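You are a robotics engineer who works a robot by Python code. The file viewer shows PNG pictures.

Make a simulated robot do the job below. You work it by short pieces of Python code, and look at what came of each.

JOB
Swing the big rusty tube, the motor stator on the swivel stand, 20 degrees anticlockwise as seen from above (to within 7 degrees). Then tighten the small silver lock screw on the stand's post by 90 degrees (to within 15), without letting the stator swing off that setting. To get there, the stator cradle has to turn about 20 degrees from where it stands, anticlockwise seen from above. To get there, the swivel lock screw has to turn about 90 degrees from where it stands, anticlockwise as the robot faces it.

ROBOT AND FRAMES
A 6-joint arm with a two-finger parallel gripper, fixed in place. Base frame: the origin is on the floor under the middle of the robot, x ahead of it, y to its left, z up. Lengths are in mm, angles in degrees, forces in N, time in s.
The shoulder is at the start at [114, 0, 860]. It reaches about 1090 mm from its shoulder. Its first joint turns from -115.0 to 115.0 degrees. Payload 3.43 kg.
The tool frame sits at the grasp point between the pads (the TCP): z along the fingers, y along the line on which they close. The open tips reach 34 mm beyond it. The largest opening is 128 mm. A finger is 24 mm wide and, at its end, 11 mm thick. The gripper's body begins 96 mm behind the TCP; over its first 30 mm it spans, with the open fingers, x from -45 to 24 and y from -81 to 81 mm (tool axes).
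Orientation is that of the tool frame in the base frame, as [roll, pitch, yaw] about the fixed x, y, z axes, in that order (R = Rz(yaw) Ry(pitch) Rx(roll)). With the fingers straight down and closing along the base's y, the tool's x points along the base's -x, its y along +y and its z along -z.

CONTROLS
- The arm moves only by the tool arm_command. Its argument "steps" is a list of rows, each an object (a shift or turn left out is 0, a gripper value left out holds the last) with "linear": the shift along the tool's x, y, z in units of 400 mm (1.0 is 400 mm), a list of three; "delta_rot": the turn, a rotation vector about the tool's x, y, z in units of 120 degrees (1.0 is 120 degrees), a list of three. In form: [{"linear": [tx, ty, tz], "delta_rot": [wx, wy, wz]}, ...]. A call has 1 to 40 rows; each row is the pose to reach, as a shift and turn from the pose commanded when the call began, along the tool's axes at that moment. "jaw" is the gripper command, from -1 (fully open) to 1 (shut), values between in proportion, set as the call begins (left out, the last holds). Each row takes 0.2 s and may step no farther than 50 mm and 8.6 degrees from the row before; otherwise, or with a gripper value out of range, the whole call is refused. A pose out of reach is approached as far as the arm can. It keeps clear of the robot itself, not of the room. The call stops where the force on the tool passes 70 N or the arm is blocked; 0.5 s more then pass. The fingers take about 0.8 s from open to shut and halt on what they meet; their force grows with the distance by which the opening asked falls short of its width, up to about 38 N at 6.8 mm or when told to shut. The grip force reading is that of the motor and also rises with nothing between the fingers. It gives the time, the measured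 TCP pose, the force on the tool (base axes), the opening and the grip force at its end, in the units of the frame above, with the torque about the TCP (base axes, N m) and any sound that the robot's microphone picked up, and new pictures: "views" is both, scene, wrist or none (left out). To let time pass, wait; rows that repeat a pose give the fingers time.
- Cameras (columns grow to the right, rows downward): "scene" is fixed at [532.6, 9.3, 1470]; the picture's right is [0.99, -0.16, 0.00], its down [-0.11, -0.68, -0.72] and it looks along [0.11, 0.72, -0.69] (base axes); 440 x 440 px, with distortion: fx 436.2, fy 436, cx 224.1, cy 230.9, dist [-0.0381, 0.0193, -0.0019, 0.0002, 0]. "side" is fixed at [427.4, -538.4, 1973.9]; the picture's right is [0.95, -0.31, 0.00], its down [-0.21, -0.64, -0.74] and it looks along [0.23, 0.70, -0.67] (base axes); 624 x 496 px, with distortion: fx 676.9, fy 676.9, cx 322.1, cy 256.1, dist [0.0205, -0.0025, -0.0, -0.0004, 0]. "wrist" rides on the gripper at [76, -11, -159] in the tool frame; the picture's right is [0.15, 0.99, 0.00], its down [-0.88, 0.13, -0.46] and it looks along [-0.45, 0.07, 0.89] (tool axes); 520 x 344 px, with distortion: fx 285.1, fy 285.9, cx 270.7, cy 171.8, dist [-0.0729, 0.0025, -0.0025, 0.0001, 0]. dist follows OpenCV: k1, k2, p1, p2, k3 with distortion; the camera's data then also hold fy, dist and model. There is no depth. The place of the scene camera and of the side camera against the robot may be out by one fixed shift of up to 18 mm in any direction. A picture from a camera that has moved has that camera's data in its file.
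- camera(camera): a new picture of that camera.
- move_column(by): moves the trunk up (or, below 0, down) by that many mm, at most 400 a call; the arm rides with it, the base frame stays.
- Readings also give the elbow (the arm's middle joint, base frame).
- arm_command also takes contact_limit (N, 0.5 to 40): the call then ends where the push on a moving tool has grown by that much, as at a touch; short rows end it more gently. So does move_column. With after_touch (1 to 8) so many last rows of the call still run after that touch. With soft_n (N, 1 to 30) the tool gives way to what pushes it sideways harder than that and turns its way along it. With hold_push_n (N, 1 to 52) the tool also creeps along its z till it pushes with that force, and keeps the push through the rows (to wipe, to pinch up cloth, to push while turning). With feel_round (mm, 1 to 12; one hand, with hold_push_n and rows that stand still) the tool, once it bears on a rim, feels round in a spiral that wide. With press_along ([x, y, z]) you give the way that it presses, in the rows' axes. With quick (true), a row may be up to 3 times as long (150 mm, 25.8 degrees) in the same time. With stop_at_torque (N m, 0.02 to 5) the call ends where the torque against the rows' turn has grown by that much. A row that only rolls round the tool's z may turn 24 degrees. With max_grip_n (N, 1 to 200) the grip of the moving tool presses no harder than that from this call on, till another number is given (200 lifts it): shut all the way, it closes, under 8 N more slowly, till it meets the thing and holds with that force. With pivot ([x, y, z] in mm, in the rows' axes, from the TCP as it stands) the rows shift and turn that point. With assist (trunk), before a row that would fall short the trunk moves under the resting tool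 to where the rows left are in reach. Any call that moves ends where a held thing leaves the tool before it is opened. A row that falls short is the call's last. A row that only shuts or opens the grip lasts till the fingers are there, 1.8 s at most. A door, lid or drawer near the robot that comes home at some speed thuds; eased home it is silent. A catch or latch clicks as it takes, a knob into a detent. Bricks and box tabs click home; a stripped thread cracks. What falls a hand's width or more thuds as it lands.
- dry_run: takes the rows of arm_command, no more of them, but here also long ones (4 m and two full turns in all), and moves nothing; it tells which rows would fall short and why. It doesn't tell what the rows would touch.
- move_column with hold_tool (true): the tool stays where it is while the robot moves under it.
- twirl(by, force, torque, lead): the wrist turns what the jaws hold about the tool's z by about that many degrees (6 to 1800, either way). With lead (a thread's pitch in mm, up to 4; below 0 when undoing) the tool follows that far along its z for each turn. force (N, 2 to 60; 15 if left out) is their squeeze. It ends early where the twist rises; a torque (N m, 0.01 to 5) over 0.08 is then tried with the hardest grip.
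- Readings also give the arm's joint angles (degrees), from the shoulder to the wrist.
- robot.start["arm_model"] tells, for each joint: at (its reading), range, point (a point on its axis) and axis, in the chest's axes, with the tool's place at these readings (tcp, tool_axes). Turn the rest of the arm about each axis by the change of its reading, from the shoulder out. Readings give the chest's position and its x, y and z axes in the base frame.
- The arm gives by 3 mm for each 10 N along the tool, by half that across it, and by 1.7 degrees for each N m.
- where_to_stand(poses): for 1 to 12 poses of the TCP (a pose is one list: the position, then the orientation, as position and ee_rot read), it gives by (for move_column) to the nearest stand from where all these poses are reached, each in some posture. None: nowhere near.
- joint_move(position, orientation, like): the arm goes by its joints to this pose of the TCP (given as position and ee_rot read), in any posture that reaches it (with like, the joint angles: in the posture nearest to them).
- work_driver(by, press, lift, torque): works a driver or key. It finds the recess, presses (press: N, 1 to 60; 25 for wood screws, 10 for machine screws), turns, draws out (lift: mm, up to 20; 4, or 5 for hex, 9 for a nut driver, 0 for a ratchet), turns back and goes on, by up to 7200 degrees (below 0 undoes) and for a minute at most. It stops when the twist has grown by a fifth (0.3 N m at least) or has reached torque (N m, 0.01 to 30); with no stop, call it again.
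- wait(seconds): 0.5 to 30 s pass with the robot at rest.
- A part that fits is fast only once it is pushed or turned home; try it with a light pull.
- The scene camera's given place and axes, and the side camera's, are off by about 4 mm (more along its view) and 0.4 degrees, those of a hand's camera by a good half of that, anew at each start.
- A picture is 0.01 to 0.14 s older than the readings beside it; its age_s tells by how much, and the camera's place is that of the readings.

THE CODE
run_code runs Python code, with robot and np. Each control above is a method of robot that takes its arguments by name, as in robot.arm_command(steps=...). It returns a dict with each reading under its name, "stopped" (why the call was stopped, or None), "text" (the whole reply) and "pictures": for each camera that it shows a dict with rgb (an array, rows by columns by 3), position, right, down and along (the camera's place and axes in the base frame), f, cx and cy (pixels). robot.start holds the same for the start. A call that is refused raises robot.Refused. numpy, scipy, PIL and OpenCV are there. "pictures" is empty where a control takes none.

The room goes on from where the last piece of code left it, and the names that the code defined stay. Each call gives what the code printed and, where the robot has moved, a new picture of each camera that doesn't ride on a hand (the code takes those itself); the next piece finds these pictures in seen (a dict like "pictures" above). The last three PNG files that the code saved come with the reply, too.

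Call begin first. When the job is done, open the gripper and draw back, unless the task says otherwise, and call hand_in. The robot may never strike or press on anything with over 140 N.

Request:
begin()

```text
The code runs in /workdir/runs/start0.
clock: 0.0
position: [361.7, 437.3, 1035.7]
ee_rot: [-180.0, -0.1, 180.0]
wrist_force: [-0.3, -0.2, 0.8]
torque: [-0.05, 0.01, -0.02]
gripper_width: 128.0
finger_force: 0.0
joint angles: [-60.5, 5.5, 0.0, 88.4, 0.0, 86.2, 60.5]
elbow: [154.7, 70.2, 1276.1]
trunk travel left (down, up): [-375.0, 415.0]
chest position: [113.5, -0.3, 859.1]
chest axes: [[1.0, 0.0004, 0.0], [-0.0004, 1.0, -0.0001], [0.0, 0.0001, 1.0]]
at 0 s; pictures: scene, side
```

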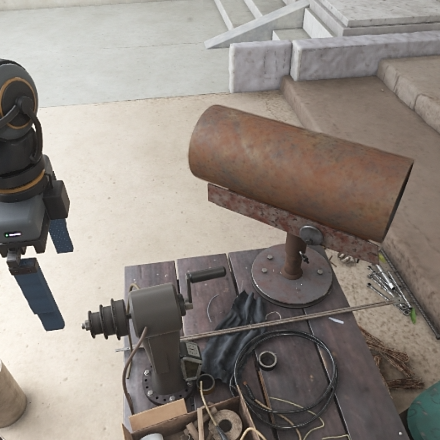

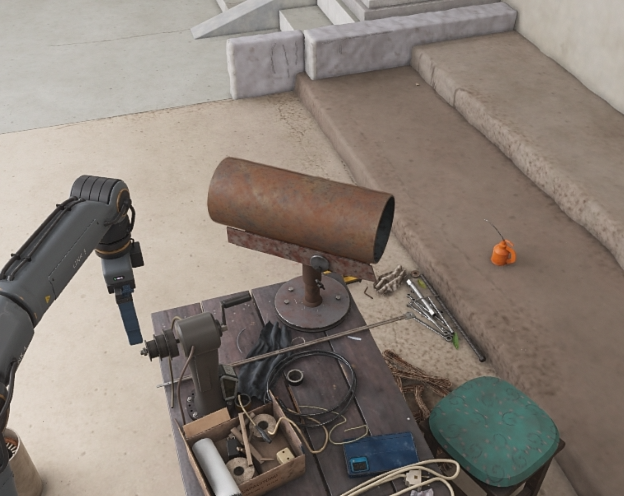

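```python
import cv2, json
from PIL import Image
print(robot.start.keys())
print(robot.start['arm_model'])
for k,v in robot.start['pictures'].items():
    print(k,{a:b for a,b in v.items() if a!='rgb'})
def save(name,rgb,box=None,s=1):
    im=Image.fromarray(np.asarray(rgb).astype(np.uint8))
    if box: im=im.crop(box)
    im=im.resize((int(im.width*s),int(im.height*s)),Image.BICUBIC)
    im.save(name)
P=robot.start['pictures']
save('a.png',P['scene']['rgb'],(170,80,440,350),4)
save('b.png',P['side']['rgb'],(190,140,420,370),4.5)
w=robot.camera(camera='wrist')
print(w.keys())
print({a:b for a,b in w['pictures']['wrist'].items() if a!='rgb'})
save('c.png',w['pictures']['wrist']['rgb'],None,2)
```

```text
dict_keys(['stopped', 'text', 'clock', 'position', 'ee_rot', 'wrist_force', 'torque', 'gripper_width', 'finger_force', 'joint angles', 'elbow', 'trunk travel left (down, up)', 'chest position', 'chest axes', 'pictures', 'arm_model'])
{'at': [-60.48, 5.49, 0.0, 88.35, 0.0, 86.15, 60.45], 'range': [[-112.0, 112.0], [-18.0, 155.0], [0.0, 0.0], [2.0, 147.0], [-164.0, 164.0], [-115.0, 115.0], [-172.0, 172.0]], 'point': [[0.0, -0.1, -99.9], [0.0, -0.1, 0.1], [5.9, 10.4, 125.5], [39.9, 70.4, 414.2], [107.3, 189.5, 446.2], [247.8, 437.5, 427.1], [247.8, 437.5, 357.1]], 'axis': [[0.0, 0.0001, -1.0], [-0.8701, 0.4928, 0.0], [0.0, 0.0, 0.0], [-0.8701, 0.4928, 0.0], [0.4917, 0.8682, -0.0669], [-0.8701, 0.4928, 0.0], [0.0001, 0.0001, -1.0]], 'slides': [False, False, False, False, False, False, False], 'tcp': [247.8, 437.5, 176.1], 'tool_axes': [[-1.0, -0.0004, -0.0001], [-0.0004, 1.0, 0.0001], [0.0001, 0.0001, -1.0]]}
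scene {'position': array([ 532.6,    9.3, 1470. ]), 'right': array([ 0.9877, -0.1563,  0.    ]), 'down': array([-0.1076, -0.6802, -0.725 ]), 'along': array([ 0.1133,  0.7161, -0.6887]), 'f': 436.2, 'cx': 224.1, 'cy': 230.9, 'fy': 436.0, 'dist': array([-0.0381,  0.0193, -0.0019,  0.0002,  0.    ]), 'model': 'radial', 'age_s': 0.108}
wrist {'position': array([ 286.2,  428.4, 1194.6]), 'right': array([-0.1462,  0.9892, -0.002 ]), 'down': array([0.8798, 0.131 , 0.457 ]), 'along': array([ 0.4523,  0.0651, -0.8895]), 'f': 285.1, 'cx': 270.7, 'cy': 171.8, 'fy': 285.9, 'dist': array([-0.0729,  0.0025, -0.0025,  0.0001,  0.    ]), 'model': 'radial', 'age_s': 0.092}
side {'position': array([ 427.4, -538.4, 1973.9]), 'right': array([ 0.9492, -0.3148,  0.    ]), 'down': array([-0.2111, -0.6365, -0.7419]), 'along': array([ 0.2335,  0.7042, -0.6705]), 'f': 676.9, 'cx': 322.1, 'cy': 256.1, 'fy': 676.9, 'dist': array([ 0.0205, -0.0025, -0.    , -0.0004,  0.    ]), 'model': 'radial', 'age_s': 0.118}
dict_keys(['stopped', 'text', 'taken', 'pictures'])
{'position': array([ 286.2,  428.4, 1194.6]), 'right': array([-0.1462,  0.9892, -0.002 ]), 'down': array([0.8798, 0.131 , 0.457 ]), 'along': array([ 0.4523,  0.0651, -0.8895]), 'f': 285.1, 'cx': 270.7, 'cy': 171.8, 'fy': 285.9, 'dist': array([-0.0729,  0.0025, -0.0025,  0.0001,  0.    ]), 'model': 'radial', 'age_s': 0.092}
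at 0 s; pictures: a.png, b.png, c.png
```

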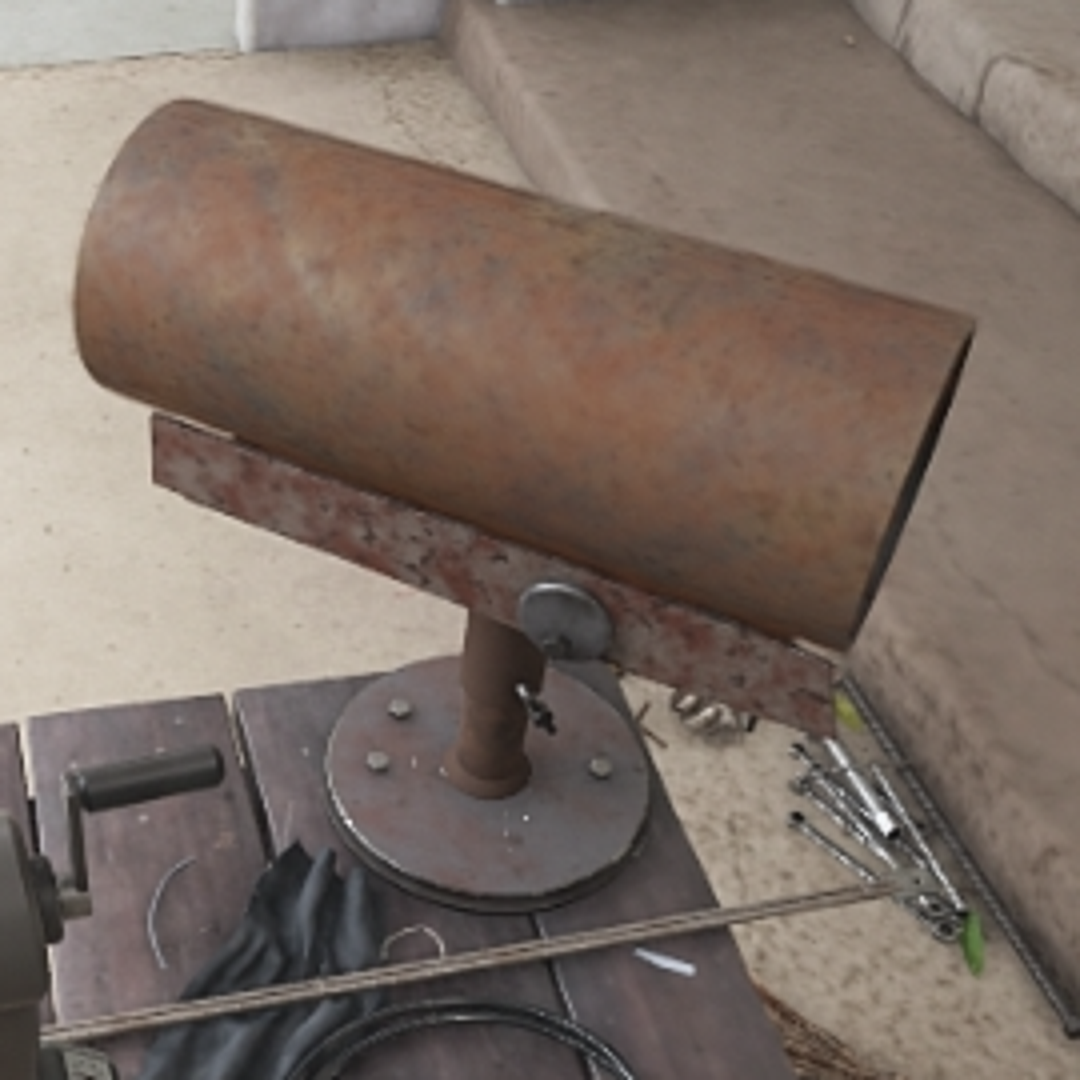

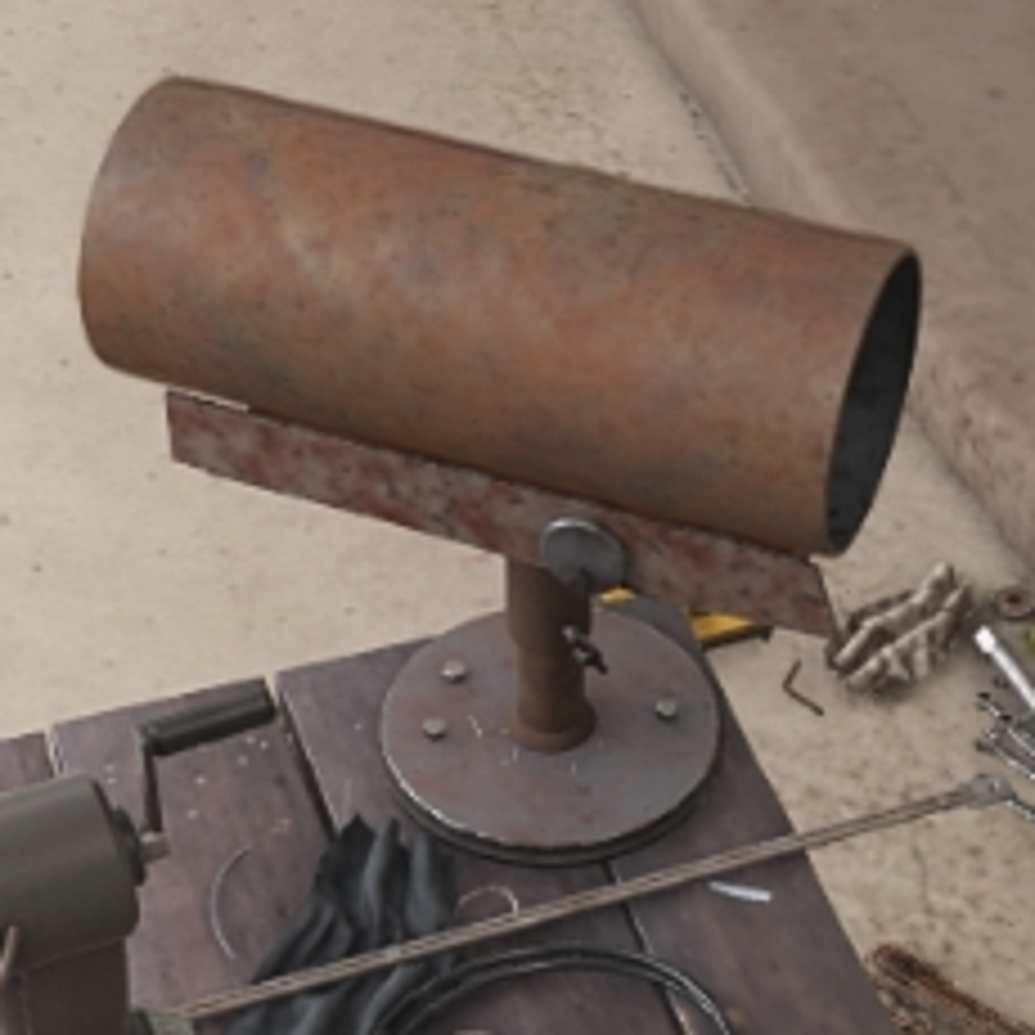

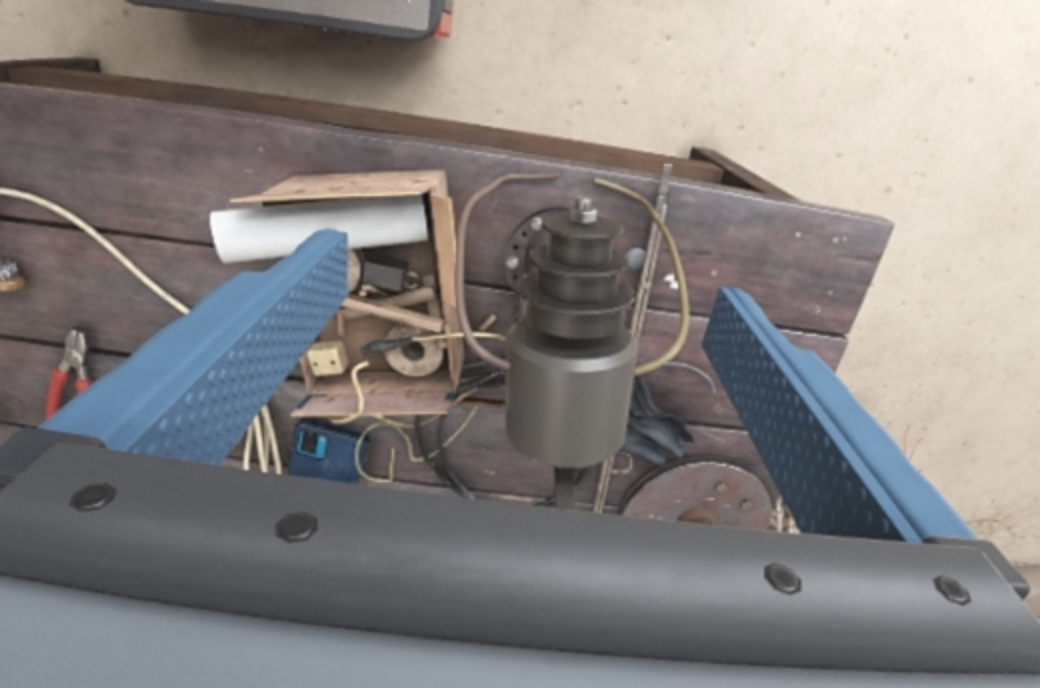

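```python
from scipy.spatial.transform import Rotation as Rot
def K(c): return np.array([[c['f'],0,c['cx']],[0,c.get('fy',c['f']),c['cy']],[0,0,1.]])
def CR(c): return np.array([c['right'],c['down'],c['along']],float)
def ray(c,uv):
    n=cv2.undistortPoints(np.array([[uv]],float),K(c),np.array(c['dist'],float))[0,0]
    d=CR(c).T@np.array([n[0],n[1],1.]); return np.array(c['position'],float),d/np.linalg.norm(d)
def proj(c,X):
    X=np.atleast_2d(X).astype(float)
    Xc=(X-np.array(c['position']))@CR(c).T
    return cv2.projectPoints(Xc,np.zeros(3),np.zeros(3),K(c),np.array(c['dist'],float))[0][:,0]
def tri(*obs):
    A=np.zeros((3,3));b=np.zeros(3);rs=[]
    for c,uv in obs:
        o,d=ray(c,uv);M=np.eye(3)-np.outer(d,d);A+=M;b+=M@o;rs.append((o,M))
    X=np.linalg.solve(A,b)
    return X.round(1),[round(float(np.linalg.norm(M@(X-o))),1) for o,M in rs]
def atz(c,uv,z):
    o,d=ray(c,uv);return o+d*(z-o[2])/d[2]
S0,D0=P['scene'],P['side']
sa=lambda x,y:(170+x/4-0.5,80+y/4-0.5)
sb=lambda x,y:(190+x/4.5-0.5,140+y/4.5-0.5)
pts={'bolt1':((400,708),(454,670)),'bolt2':((377,761),(434,726)),'bolt3':((600,767),(666,708)),
'wing':((537,708),(585,650)),'wing_top':((522,690),(570,632)),'wing_bot':((552,730),(602,668)),'disc':((565,620),(583,553)),'discbolt':((553,648),(572,580)),
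'cradleL_top':((153,413),(167,391)),'cradleL_bot':((153,482),(172,460)),'cradleR_bot':((835,738),(835,637)),'cradleR_top':((835,660),(815,563)),
'crank_end':((218,765),(268,700)),'rodend':((915,885),(985,790)),'postbase':((490,775),(555,728))}
for k,(a,b) in pts.items(): print(k,tri((S0,sa(*a)),(D0,sb(*b))))
save('a.png',S0['rgb'],(270,210,340,290),13)
save('b.png',D0['rgb'],(285,240,350,310),15)
save('c.png',D0['rgb'],(100,270,500,496),3)
```

```text
bolt1 (array([743.7, 675.4, 730.7]), [1.2, 1.2])
bolt2 (array([725.1, 652.1, 713.5]), [1.9, 1.9])
bolt3 (array([868.7, 659.9, 673.9]), [0.8, 0.8])
wing (array([807.6, 628.6, 769.9]), [0.4, 0.4])
wing_top (array([802.1, 640. , 774.3]), [0.3, 0.3])
wing_bot (array([813.7, 617.2, 763.9]), [0.0, 0.0])
disc (array([786.4, 567.4, 901.3]), [1.5, 1.5])
discbolt (array([773. , 544.7, 906.7]), [1.2, 1.2])
cradleL_top (array([636. , 946.4, 754.2]), [0.3, 0.3])
cradleL_bot (array([ 641.4, 1005.7,  645.9]), [0.5, 0.5])
cradleR_bot (array([905.3, 506.9, 861.8]), [0.2, 0.2])
cradleR_top (array([891.5, 507.7, 916.7]), [1.1, 1.1])
crank_end (array([ 592.3,  411.7, 1006.8]), [3.8, 3.8])
rodend (array([1037.4,  565.8,  642.4]), [1.5, 1.5])
postbase (array([799.6, 660.8, 678.3]), [0.8, 0.8])
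at 0 s; pictures: a.png, b.png, c.png
```

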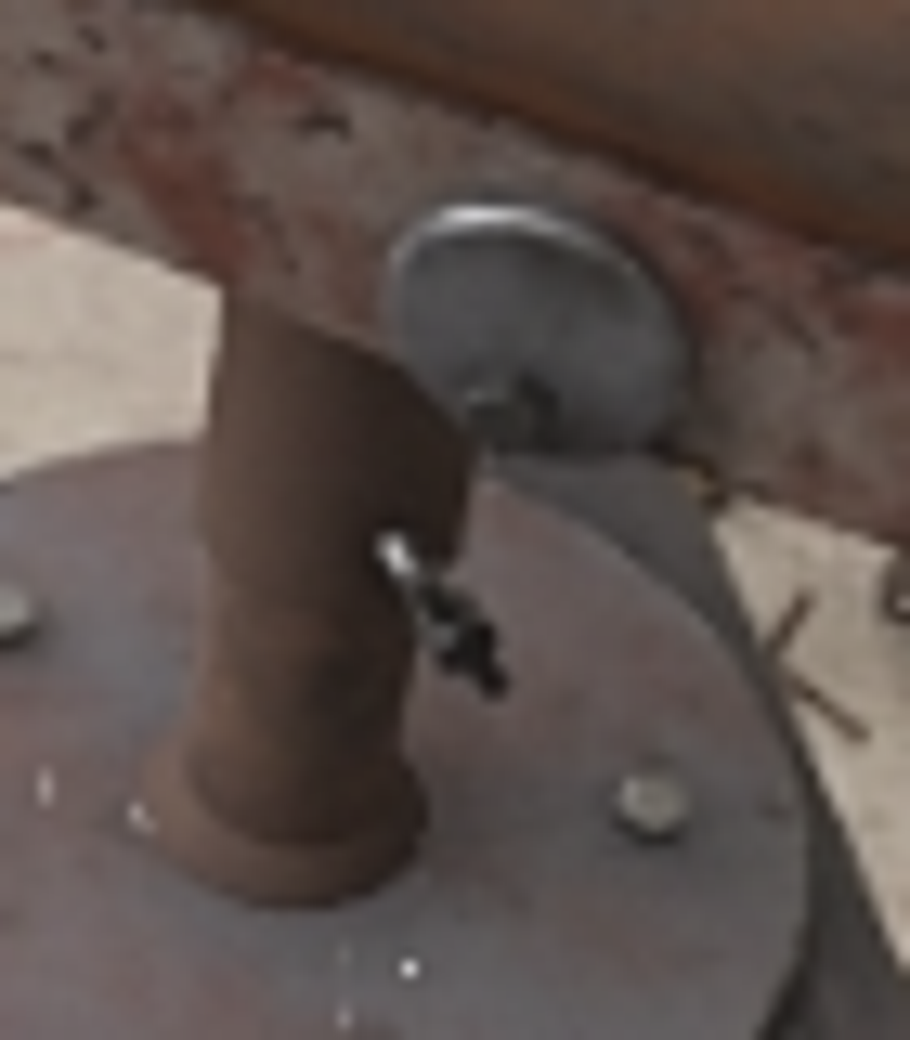

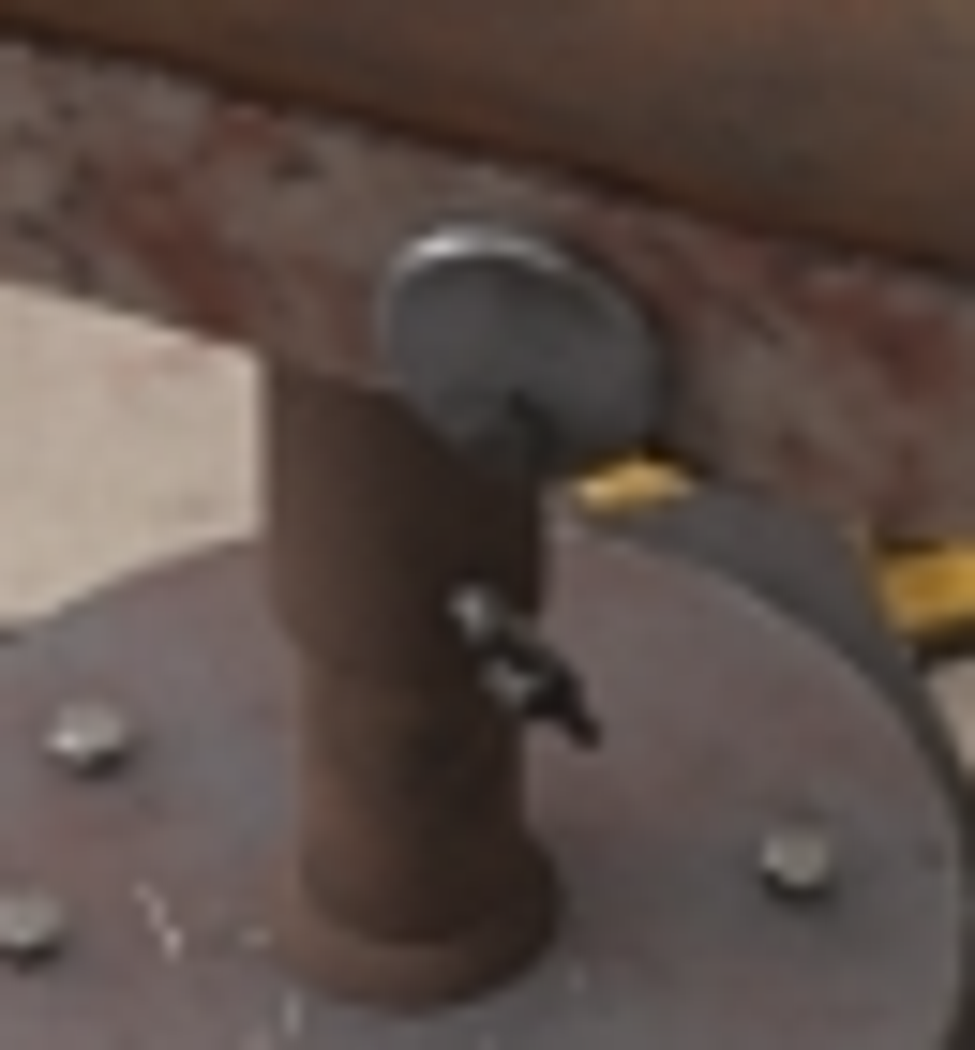

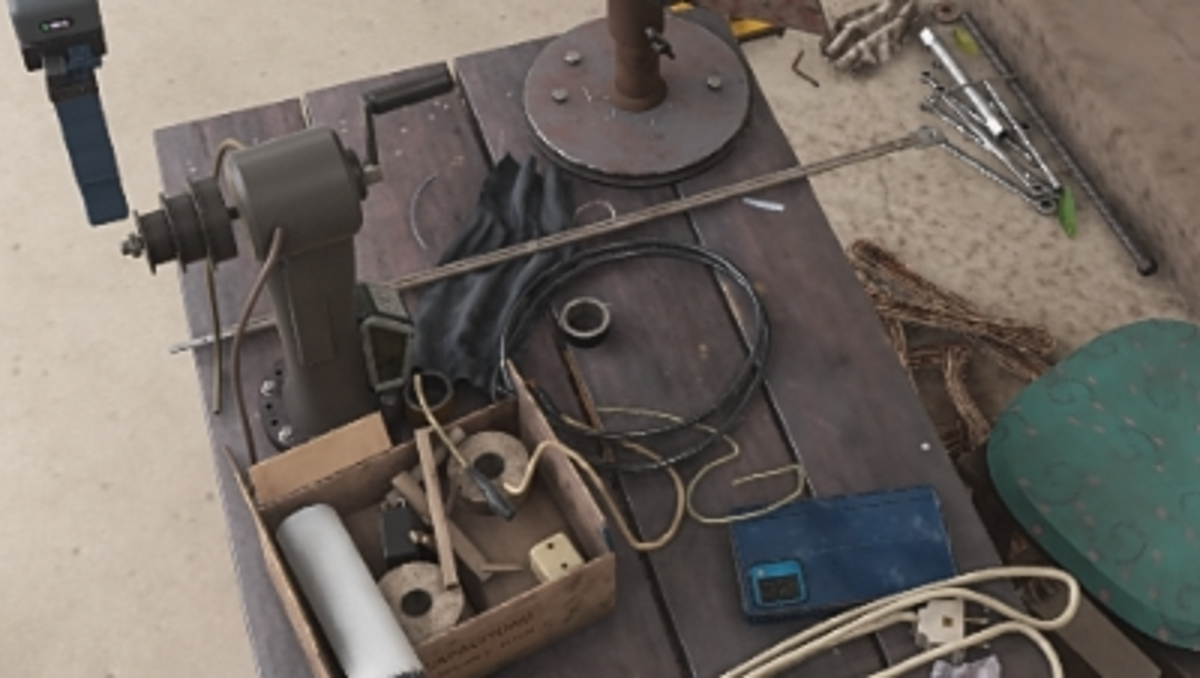

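```python
W0=w['pictures']['wrist']
print('nut',tri((W0,(292,105)),(S0,(86,325)),(D0,(143,352))))
print('table corner',tri((W0,(446,110)),(S0,(124.5,266)),(D0,(151,313))))
print('rod end',tri((W0,(333,83)),(S0,(116,350)),(D0,(157,386))))
print('bolt1',tri((W0,(373,249)),(S0,sa(400,708)),(D0,sb(454,670))))
print('bolt2',tri((W0,(359.5,243)),(S0,sa(377,761)),(D0,sb(434,726))))
AM=robot.start['arm_model']
def fk(q,chest):
    T=np.eye(4);pts=[]
    for i in range(7):
        p=np.array(AM['point'][i]);a=np.array(AM['axis'][i])
        pts.append(T[:3,:3]@p+T[:3,3])
        if np.linalg.norm(a)>0:
            R=Rot.from_rotvec(a/np.linalg.norm(a)*np.radians(q[i]-AM['at'][i])).as_matrix()
            M=np.eye(4);M[:3,:3]=R;M[:3,3]=p-R@p;T=T@M
    tcp=T[:3,:3]@np.array(AM['tcp'])+T[:3,3]
    Rt=T[:3,:3]@np.array(AM['tool_axes']).T
    return tcp+chest,Rt,np.array(pts)+chest
print(fk(robot.start['joint angles'],np.array(robot.start['chest position'])))
print(robot.start['text'])
```

```text
nut (array([364.8, 465. , 853. ]), [2.1, 5.3, 6.2])
table corner (array([386.1, 833.1, 591.5]), [1.0, 4.7, 5.5])
rod end (array([368.7, 567.2, 604.3]), [0.4, 6.1, 6.4])
bolt1 (array([773.4, 780.1, 617.2]), [2.9, 4.1, 4.4])
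bolt2 (array([745.7, 728. , 628.8]), [0.4, 3.9, 3.6])
(array([ 360.95200767,  436.94155585, 1034.74452509]), array([[-9.99999720e-01,  1.22903495e-04, -8.45559525e-04],
       [ 1.24221646e-04,  9.99998844e-01, -1.57082847e-03],
       [ 8.45405494e-04, -1.57089306e-03, -9.99998419e-01]]), array([[ 1.13500000e+02, -4.00000000e-01,  7.59200000e+02],
       [ 1.13499997e+02, -4.00000001e-01,  8.59200000e+02],
       [ 1.19407106e+02,  1.01211065e+01,  9.84597896e+02],
       [ 1.53410966e+02,  7.01768228e+01,  1.27328586e+03],
       [ 2.20785854e+02,  1.89329441e+02,  1.30514253e+03],
       [ 3.61189350e+02,  4.37360927e+02,  1.28574406e+03],
       [ 3.61123163e+02,  4.37243966e+02,  1.21574419e+03]]))
clock: 0.0
position: [361.7, 437.3, 1035.7]
ee_rot: [-180.0, -0.1, 180.0]
wrist_force: [-0.3, -0.2, 0.8]
torque: [-0.05, 0.01, -0.02]
gripper_width: 128.0
finger_force: 0.0
joint angles: [-60.5, 5.5, 0.0, 88.4, 0.0, 86.2, 60.5]
elbow: [154.7, 70.2, 1276.1]
trunk travel left (down, up): [-375.0, 415.0]
chest position: [113.5, -0.3, 859.1]
chest axes: [[1.0, 0.0004, 0.0], [-0.0004, 1.0, -0.0001], [0.0, 0.0001, 1.0]]
at 0 s; pictures: none, as the robot has not moved
```

```python
last=robot.start
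def RR(e): return Rot.from_euler('xyz',e,degrees=True).as_matrix()
def EE(R): return Rot.from_matrix(R).as_euler('xyz',degrees=True)
def pose(): return np.array(last['position'],float),RR(last['ee_rot'])
def frame(z,xhint):
    z=np.array(z,float);z/=np.linalg.norm(z);x=np.array(xhint,float);x=x-z*(x@z);x/=np.linalg.norm(x)
    return np.array([x,np.cross(z,x),z]).T
def dirv(az,el): 
    az,el=np.radians([az,el]);return np.array([np.cos(az)*np.cos(el),np.sin(az)*np.cos(el),np.sin(el)])
def rows_to(p1,R1,p0=None,R0=None,step=30,dstep=6):
    if p0 is None: p0,R0=pose()
    d=R0.T@(np.array(p1,float)-p0); rv=Rot.from_matrix(R0.T@R1).as_rotvec(degrees=True)
    n=int(max(1,np.ceil(np.linalg.norm(d)/step),np.ceil(np.linalg.norm(rv)/dstep)))
    return [{'linear':list(d*(i/n)/400),'delta_rot':list(rv*(i/n)/120)} for i in range(1,n+1)]
def show(r):
    print({k:r.get(k) for k in ['stopped','position','ee_rot','wrist_force','torque','gripper_width','finger_force','joint angles']})
def go(p1,R1=None,step=30,dstep=6,quiet=False,**kw):
    global last
    if R1 is None: R1=pose()[1]
    rows=rows_to(p1,R1,step=step,dstep=dstep)
    assert len(rows)<=40,len(rows)
    last=robot.arm_command(steps=rows,**kw)
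    if not quiet: show(last)
    return last
def dry(p1,R1):
    r=robot.dry_run(steps=rows_to(p1,R1));print(r['text'])
def wpic():
    return robot.camera(camera='wrist')['pictures']['wrist']
R1=frame(dirv(35,-40),[0,0,-1])
print(EE(R1))
dry([420,420,1150],R1)
R2=frame(dirv(35,-20),[0,0,1])
dry([420,420,1150],R2)
```

```text
[-180.   50. -145.]
every row is in reach
would fall short: row 16, 17, 18, 19, 20, 21, 22, 23, 24, 25, 26 (row 16: joint 2 at its end (1 is at the shoulder); short by 5.0 mm and 5.0 degrees; the last pose is in reach with the trunk moved by 100.0 mm; with assist the robot looks for a place from which the rows are in reach)
at 0 s; pictures: scene, side
```

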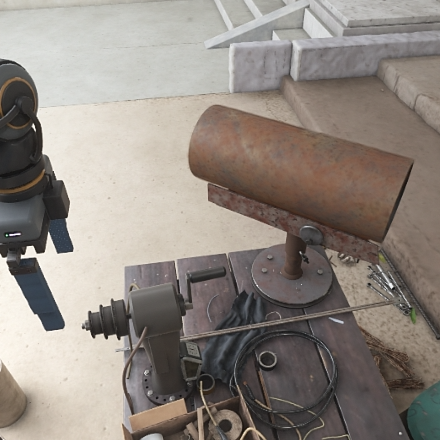

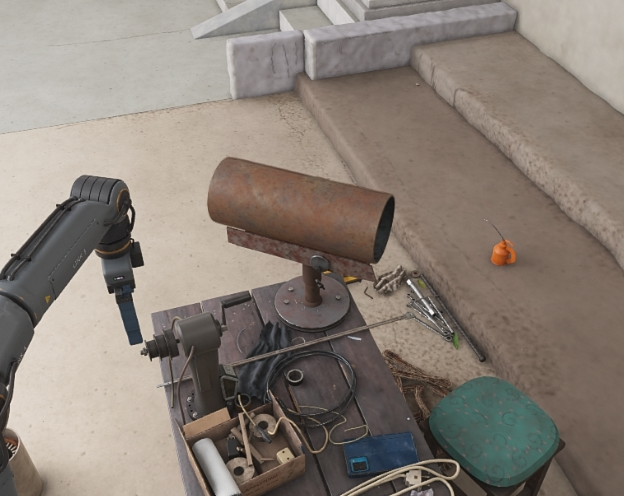

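```python
R1=frame(dirv(35,-48),[0,0,-1])
go([450,450,1130],R1)
W1=wpic(); save('a.png',W1['rgb'],None,2.5)
```

```text
{'stopped': None, 'position': [451.1, 449.8, 1130.5], 'ee_rot': [-179.9, 41.9, -144.7], 'wrist_force': [0.1, 0.4, -0.5], 'torque': [-0.02, -0.01, -0.05], 'gripper_width': 128.0, 'finger_force': 0.1, 'joint angles': [-60.6, -7.4, 0.0, 98.3, -21.6, 52.2, 33.1]}
at 2 s; pictures: scene, side, a.png
```

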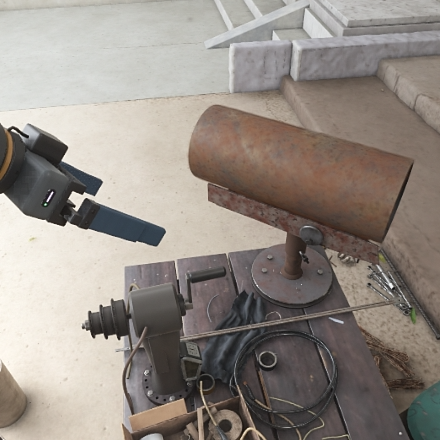

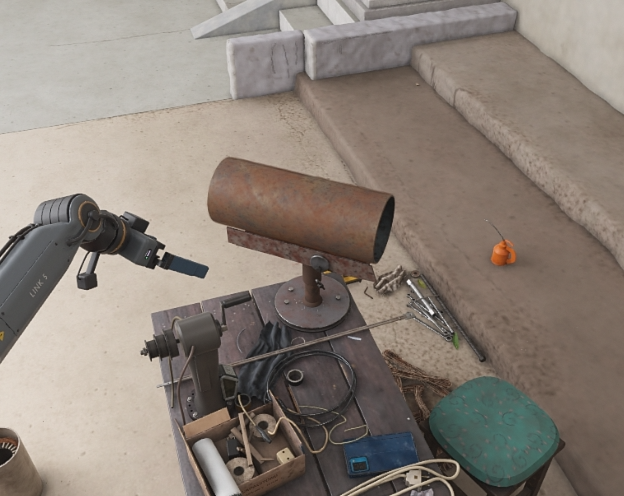

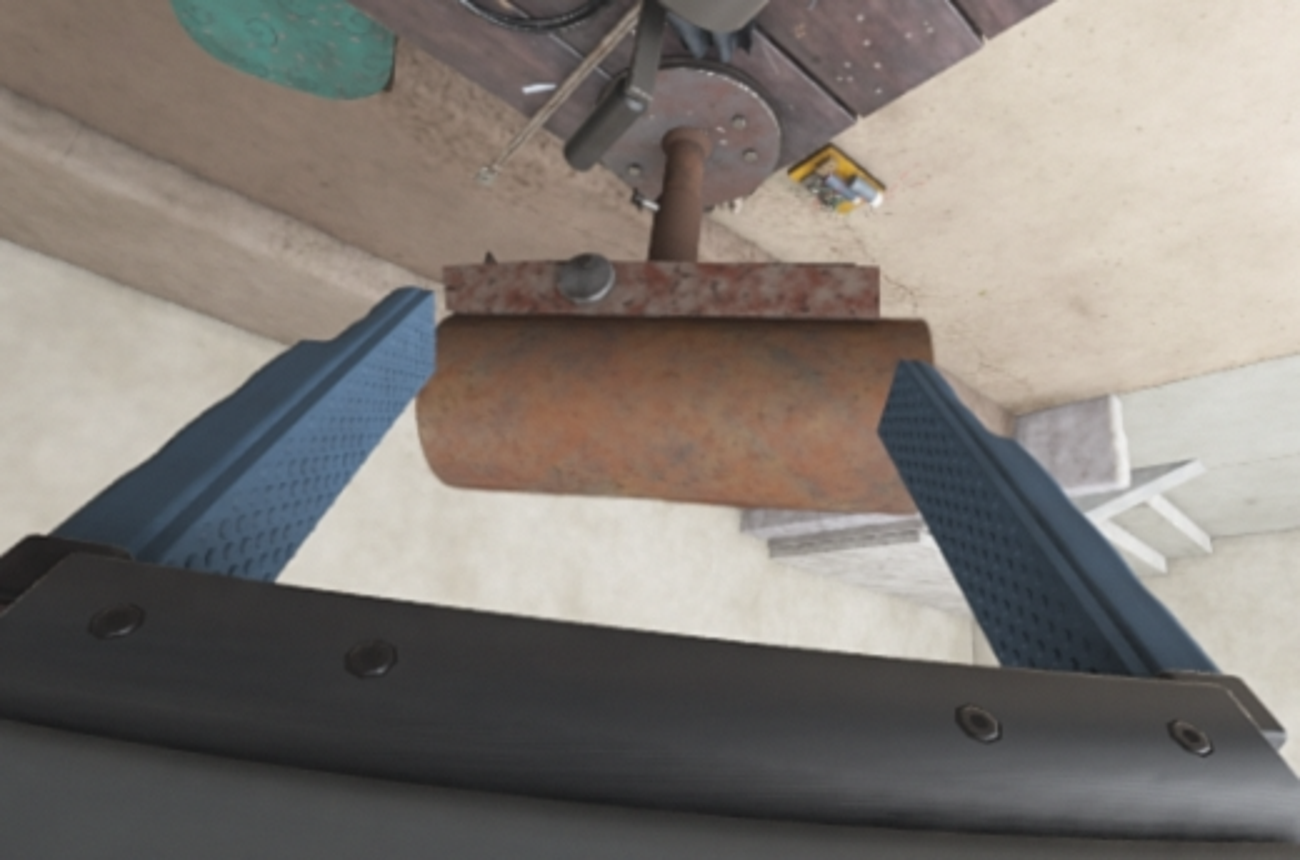

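```python
save('a.png',W1['rgb'],(170,0,370,140),6)
sw=lambda x,y:(x/2.5-0.5,y/2.5-0.5)
wp={'bolt1':(750,156),'bolt2':(738,121),'bolt3':(634,170),'wing':(640,200),'disc':(586,278),'cradleL_top':(879,316),'cradleL_bot':(879,267),'cradleR_bot':(444,267),'cradleR_top':(446,312),'crank_end':(580,158),'rodend':(487,176),'postbase':(686,145)}
for k,(a,b) in pts.items():
    if k in wp: print(k,tri((S0,sa(*a)),(D0,sb(*b)),(W1,sw(*wp[k]))))
```

```text
bolt1 (array([769.9, 767.1, 633.4]), [3.8, 3.3, 0.7])
bolt2 (array([744.1, 722.4, 634.7]), [3.7, 3.4, 0.7])
bolt3 (array([883.5, 694.2, 634.3]), [2.8, 2.4, 0.6])
wing (array([823.1, 669.6, 725.5]), [2.6, 2.3, 0.5])
disc (array([804.2, 613.7, 855.4]), [3.3, 3.0, 0.4])
cradleL_top (array([615.4, 780.7, 885.8]), [4.5, 4.3, 0.6])
cradleL_bot (array([613.2, 776.9, 840. ]), [4.9, 3.8, 1.8])
cradleR_bot (array([915.8, 525. , 840.7]), [2.5, 2.2, 0.9])
cradleR_top (array([906.4, 534.1, 888.5]), [3.5, 3.2, 0.9])
crank_end (array([604.5, 485.5, 928.1]), [5.9, 4.5, 1.8])
rodend (array([1052.6,  587.7,  612.5]), [4.1, 3.0, 1.6])
postbase (array([818.2, 713.2, 620.9]), [4.1, 2.8, 3.4])
at 2 s; pictures: a.png
```

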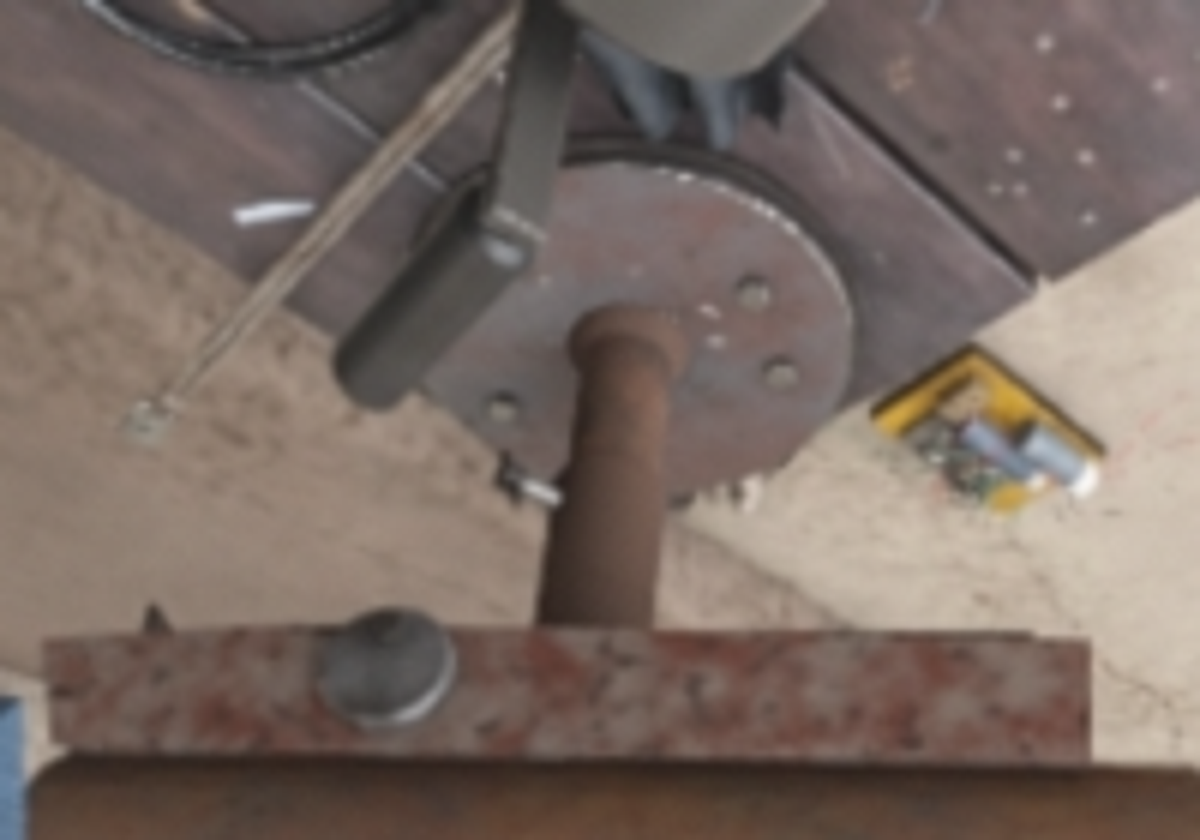

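```python
from scipy.optimize import least_squares
idx=[0,1,3,4,5,6]
lo=np.array(AM['range'])[idx,0];hi=np.array(AM['range'])[idx,1]
def ik(p,R,q0=None,chest=None):
    if q0 is None:q0=last['joint angles']
    if chest is None: chest=np.array(last['chest position'])
    def f(x):
        q=np.zeros(7);q[idx]=x
        t,Rt,_=fk(q,chest)
        U,_,V=np.linalg.svd(Rt)
        return np.r_[t-p,300*Rot.from_matrix(R.T@U@V).as_rotvec()]
    s=least_squares(f,np.clip(np.array(q0)[idx],lo+.01,hi-.01),bounds=(lo,hi))
    q=np.zeros(7);q[idx]=s.x
    return q.round(1),round(float(np.linalg.norm(s.fun)),1),fk(q,chest)[2][[3,4,5]].round(0).tolist()
for p,R in [([650,330,1080],frame(dirv(60,-50),[0,0,-1])),([760,420,950],frame(dirv(75,-25),[-1,0,0])),([760,420,950],frame(dirv(75,-15),[0,0,1])),([790,520,800],frame(dirv(85,-5),[0,0,1])),([823,655,725],frame(dirv(90,0),[0,0,1])),([823,655,725],frame(dirv(90,0),[-1,0,0]))]:
    print(p,ik(np.array(p),R,[-35,50,0,60,70,60,0]))
# winder points
print('crank elbow',tri((S0,sa(78,778)),(D0,sb(150,735)),(W1,(170+510/6-.5,240/6-.5))))
print('box corners', tri((W0,(442/2,173/2)),(D0,(100+225/3,270+447/3))), tri((W0,(450/2,412/2)),(D0,(100+508/3,270+360/3))),tri((W0,(293/2,414/2)),(D0,(100+615/3,270+555/3))))
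```

```text
[650, 330, 1080] (array([-22.7,   4.2,   0. ,  91.7,  28.8,  54. , -48.2]), 0.0, [[180.0, 27.0, 1275.0], [307.0, 81.0, 1302.0], [569.0, 190.0, 1272.0]])
[760, 420, 950] (array([-18.9,  27.3,   0. ,  90.1,  79.3,  50. , -22.3]), 0.0, [[331.0, 74.0, 1213.0], [461.0, 118.0, 1188.0], [701.0, 200.0, 1056.0]])
[760, 420, 950] (array([-17.7,  28.7,   0. ,  94.1,  94.6,  54.6,  60.2]), 0.0, [[340.0, 72.0, 1208.0], [469.0, 113.0, 1170.0], [697.0, 186.0, 1015.0]])
[790, 520, 800] (array([-22.5,  54.7,   0. ,  76.7, 105.1,  66.2,  46.7]), 0.0, [[452.0, 140.0, 1069.0], [570.0, 189.0, 1011.0], [768.0, 271.0, 822.0]])
[823, 655, 725] (array([-29.7,  82.4,   0. ,  33.8, 104.1,  63.6,  60.4]), 0.0, [[480.0, 208.0, 874.0], [600.0, 277.0, 851.0], [823.0, 404.0, 725.0]])
[823, 655, 725] (array([-29.7,  82.4,   0. ,  33.8, 104.1,  63.6, -29.6]), 0.0, [[480.0, 208.0, 874.0], [600.0, 277.0, 851.0], [823.0, 404.0, 725.0]])
crank elbow (array([546.2, 480.6, 931.8]), [3.7, 3.6, 1.8])
box corners (array([388. , 363.6, 735.3]), [6.2, 6.2]) (array([609.2, 383.4, 727.4]), [2.5, 2.5]) (array([645.2, 216.9, 707. ]), [8.3, 8.3])
at 2 s; pictures: none, as the robot has not moved
```

```python
go([660,340,1100],frame(dirv(60,-50),[0,0,-1]))
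W2=wpic(); save('a.png',W2['rgb'],None,2.5)
go([740,370,1020],frame(dirv(70,-30),[-1,0,0]))
W3=wpic(); save('b.png',W3['rgb'],None,2.5)
```

```text
{'stopped': None, 'position': [658.1, 341.2, 1099.8], 'ee_rot': [179.7, 40.4, -120.2], 'wrist_force': [-0.2, -0.5, 0.8], 'torque': [-0.02, 0.0, -0.01], 'gripper_width': 128.0, 'finger_force': 0.0, 'joint angles': [-23.4, 5.8, 0.0, 87.4, 28.0, 55.9, -46.0]}
{'stopped': None, 'position': [740.8, 366.0, 1020.4], 'ee_rot': [120.8, 9.1, 164.8], 'wrist_force': [0.0, 0.3, 0.0], 'torque': [0.0, 0.02, 0.03], 'gripper_width': 128.0, 'finger_force': 0.1, 'joint angles': [-16.5, 17.6, 0.0, 91.9, 66.3, 48.9, -10.6]}
at 8 s; pictures: scene, side, a.png, b.png
```

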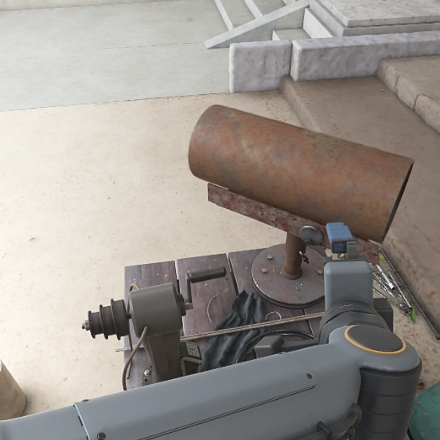

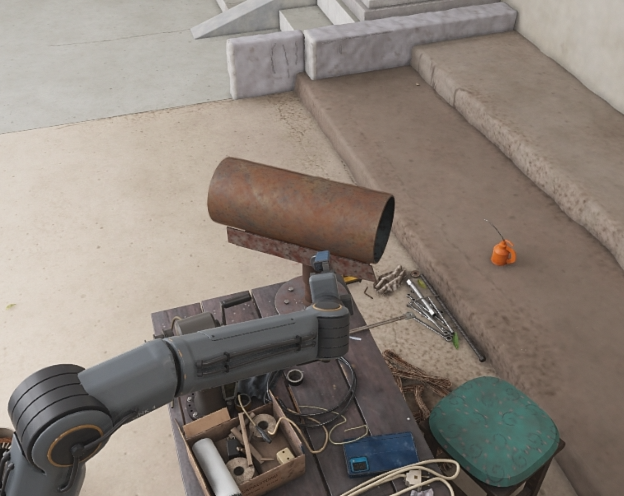

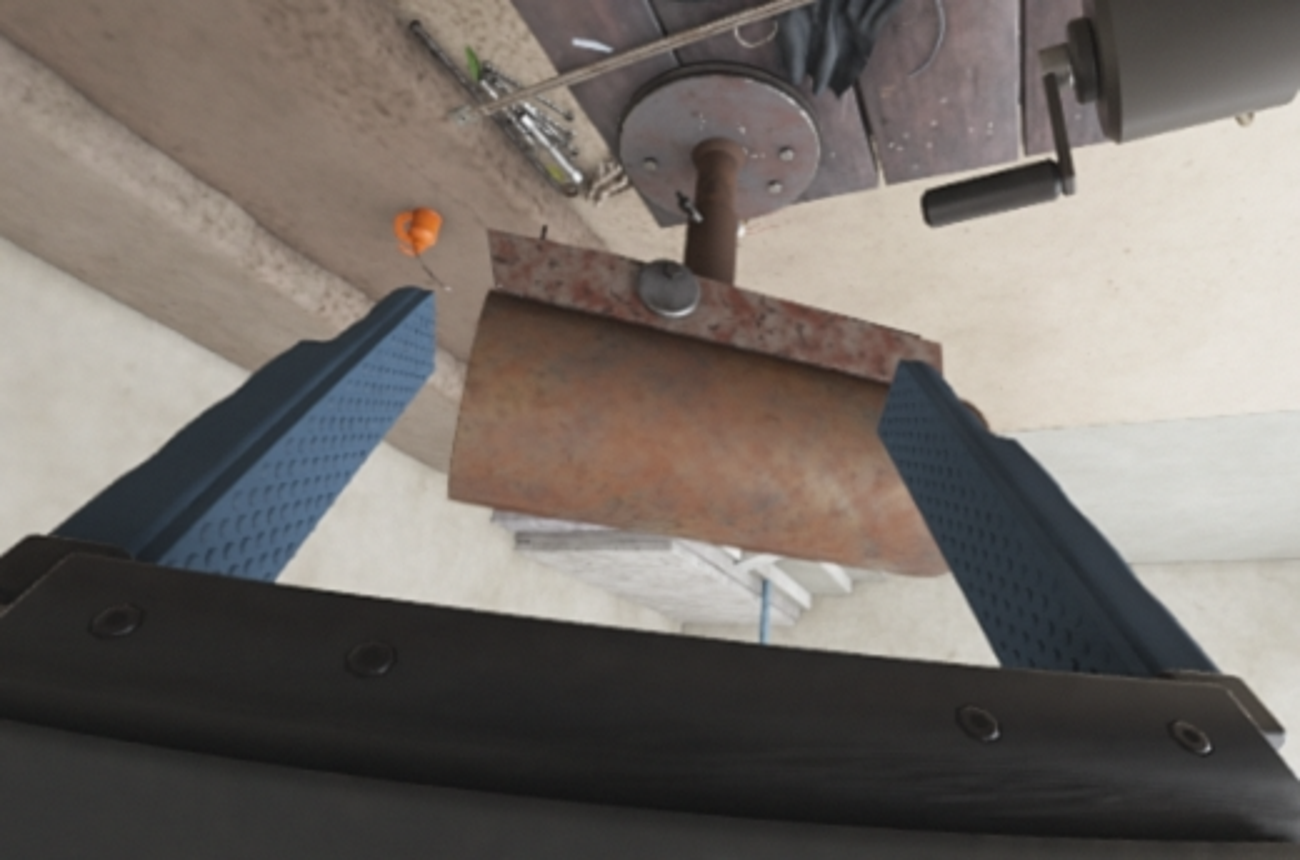

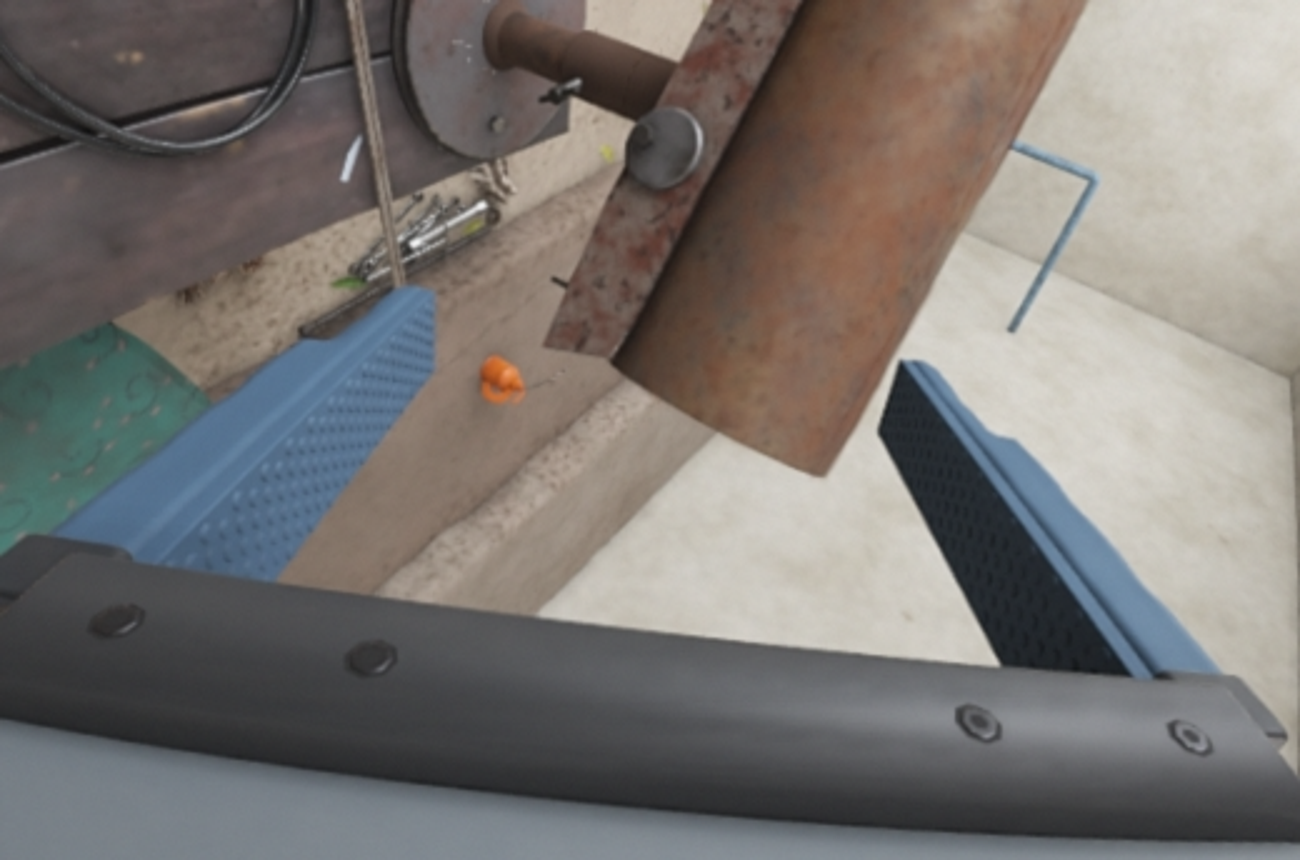

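```python
R4=frame(dirv(80,-8),[0,0,1])
print(ik(np.array([780,440,860]),R4))
dry([780,440,860],R4)
go([780,440,860],R4,contact_limit=None) if False else go([780,440,860],R4)
W4=wpic(); save('a.png',W4['rgb'],None,2.5)
```

```text
(array([-17.4,  42.1,   0. ,  89.5, 102.8,  64.3,  47.4]), 0.0, [[411.0, 93.0, 1143.0], [533.0, 131.0, 1085.0], [737.0, 195.0, 895.0]])
every row is in reach
{'stopped': None, 'position': [779.5, 443.3, 860.1], 'ee_rot': [178.6, -81.9, 81.6], 'wrist_force': [0.2, 0.1, -0.7], 'torque': [0.05, 0.01, 0.0], 'gripper_width': 128.0, 'finger_force': 0.0, 'joint angles': [-17.5, 42.3, 0.0, 89.2, 102.4, 64.5, 47.4]}
at 12 s; pictures: scene, side, a.png
```

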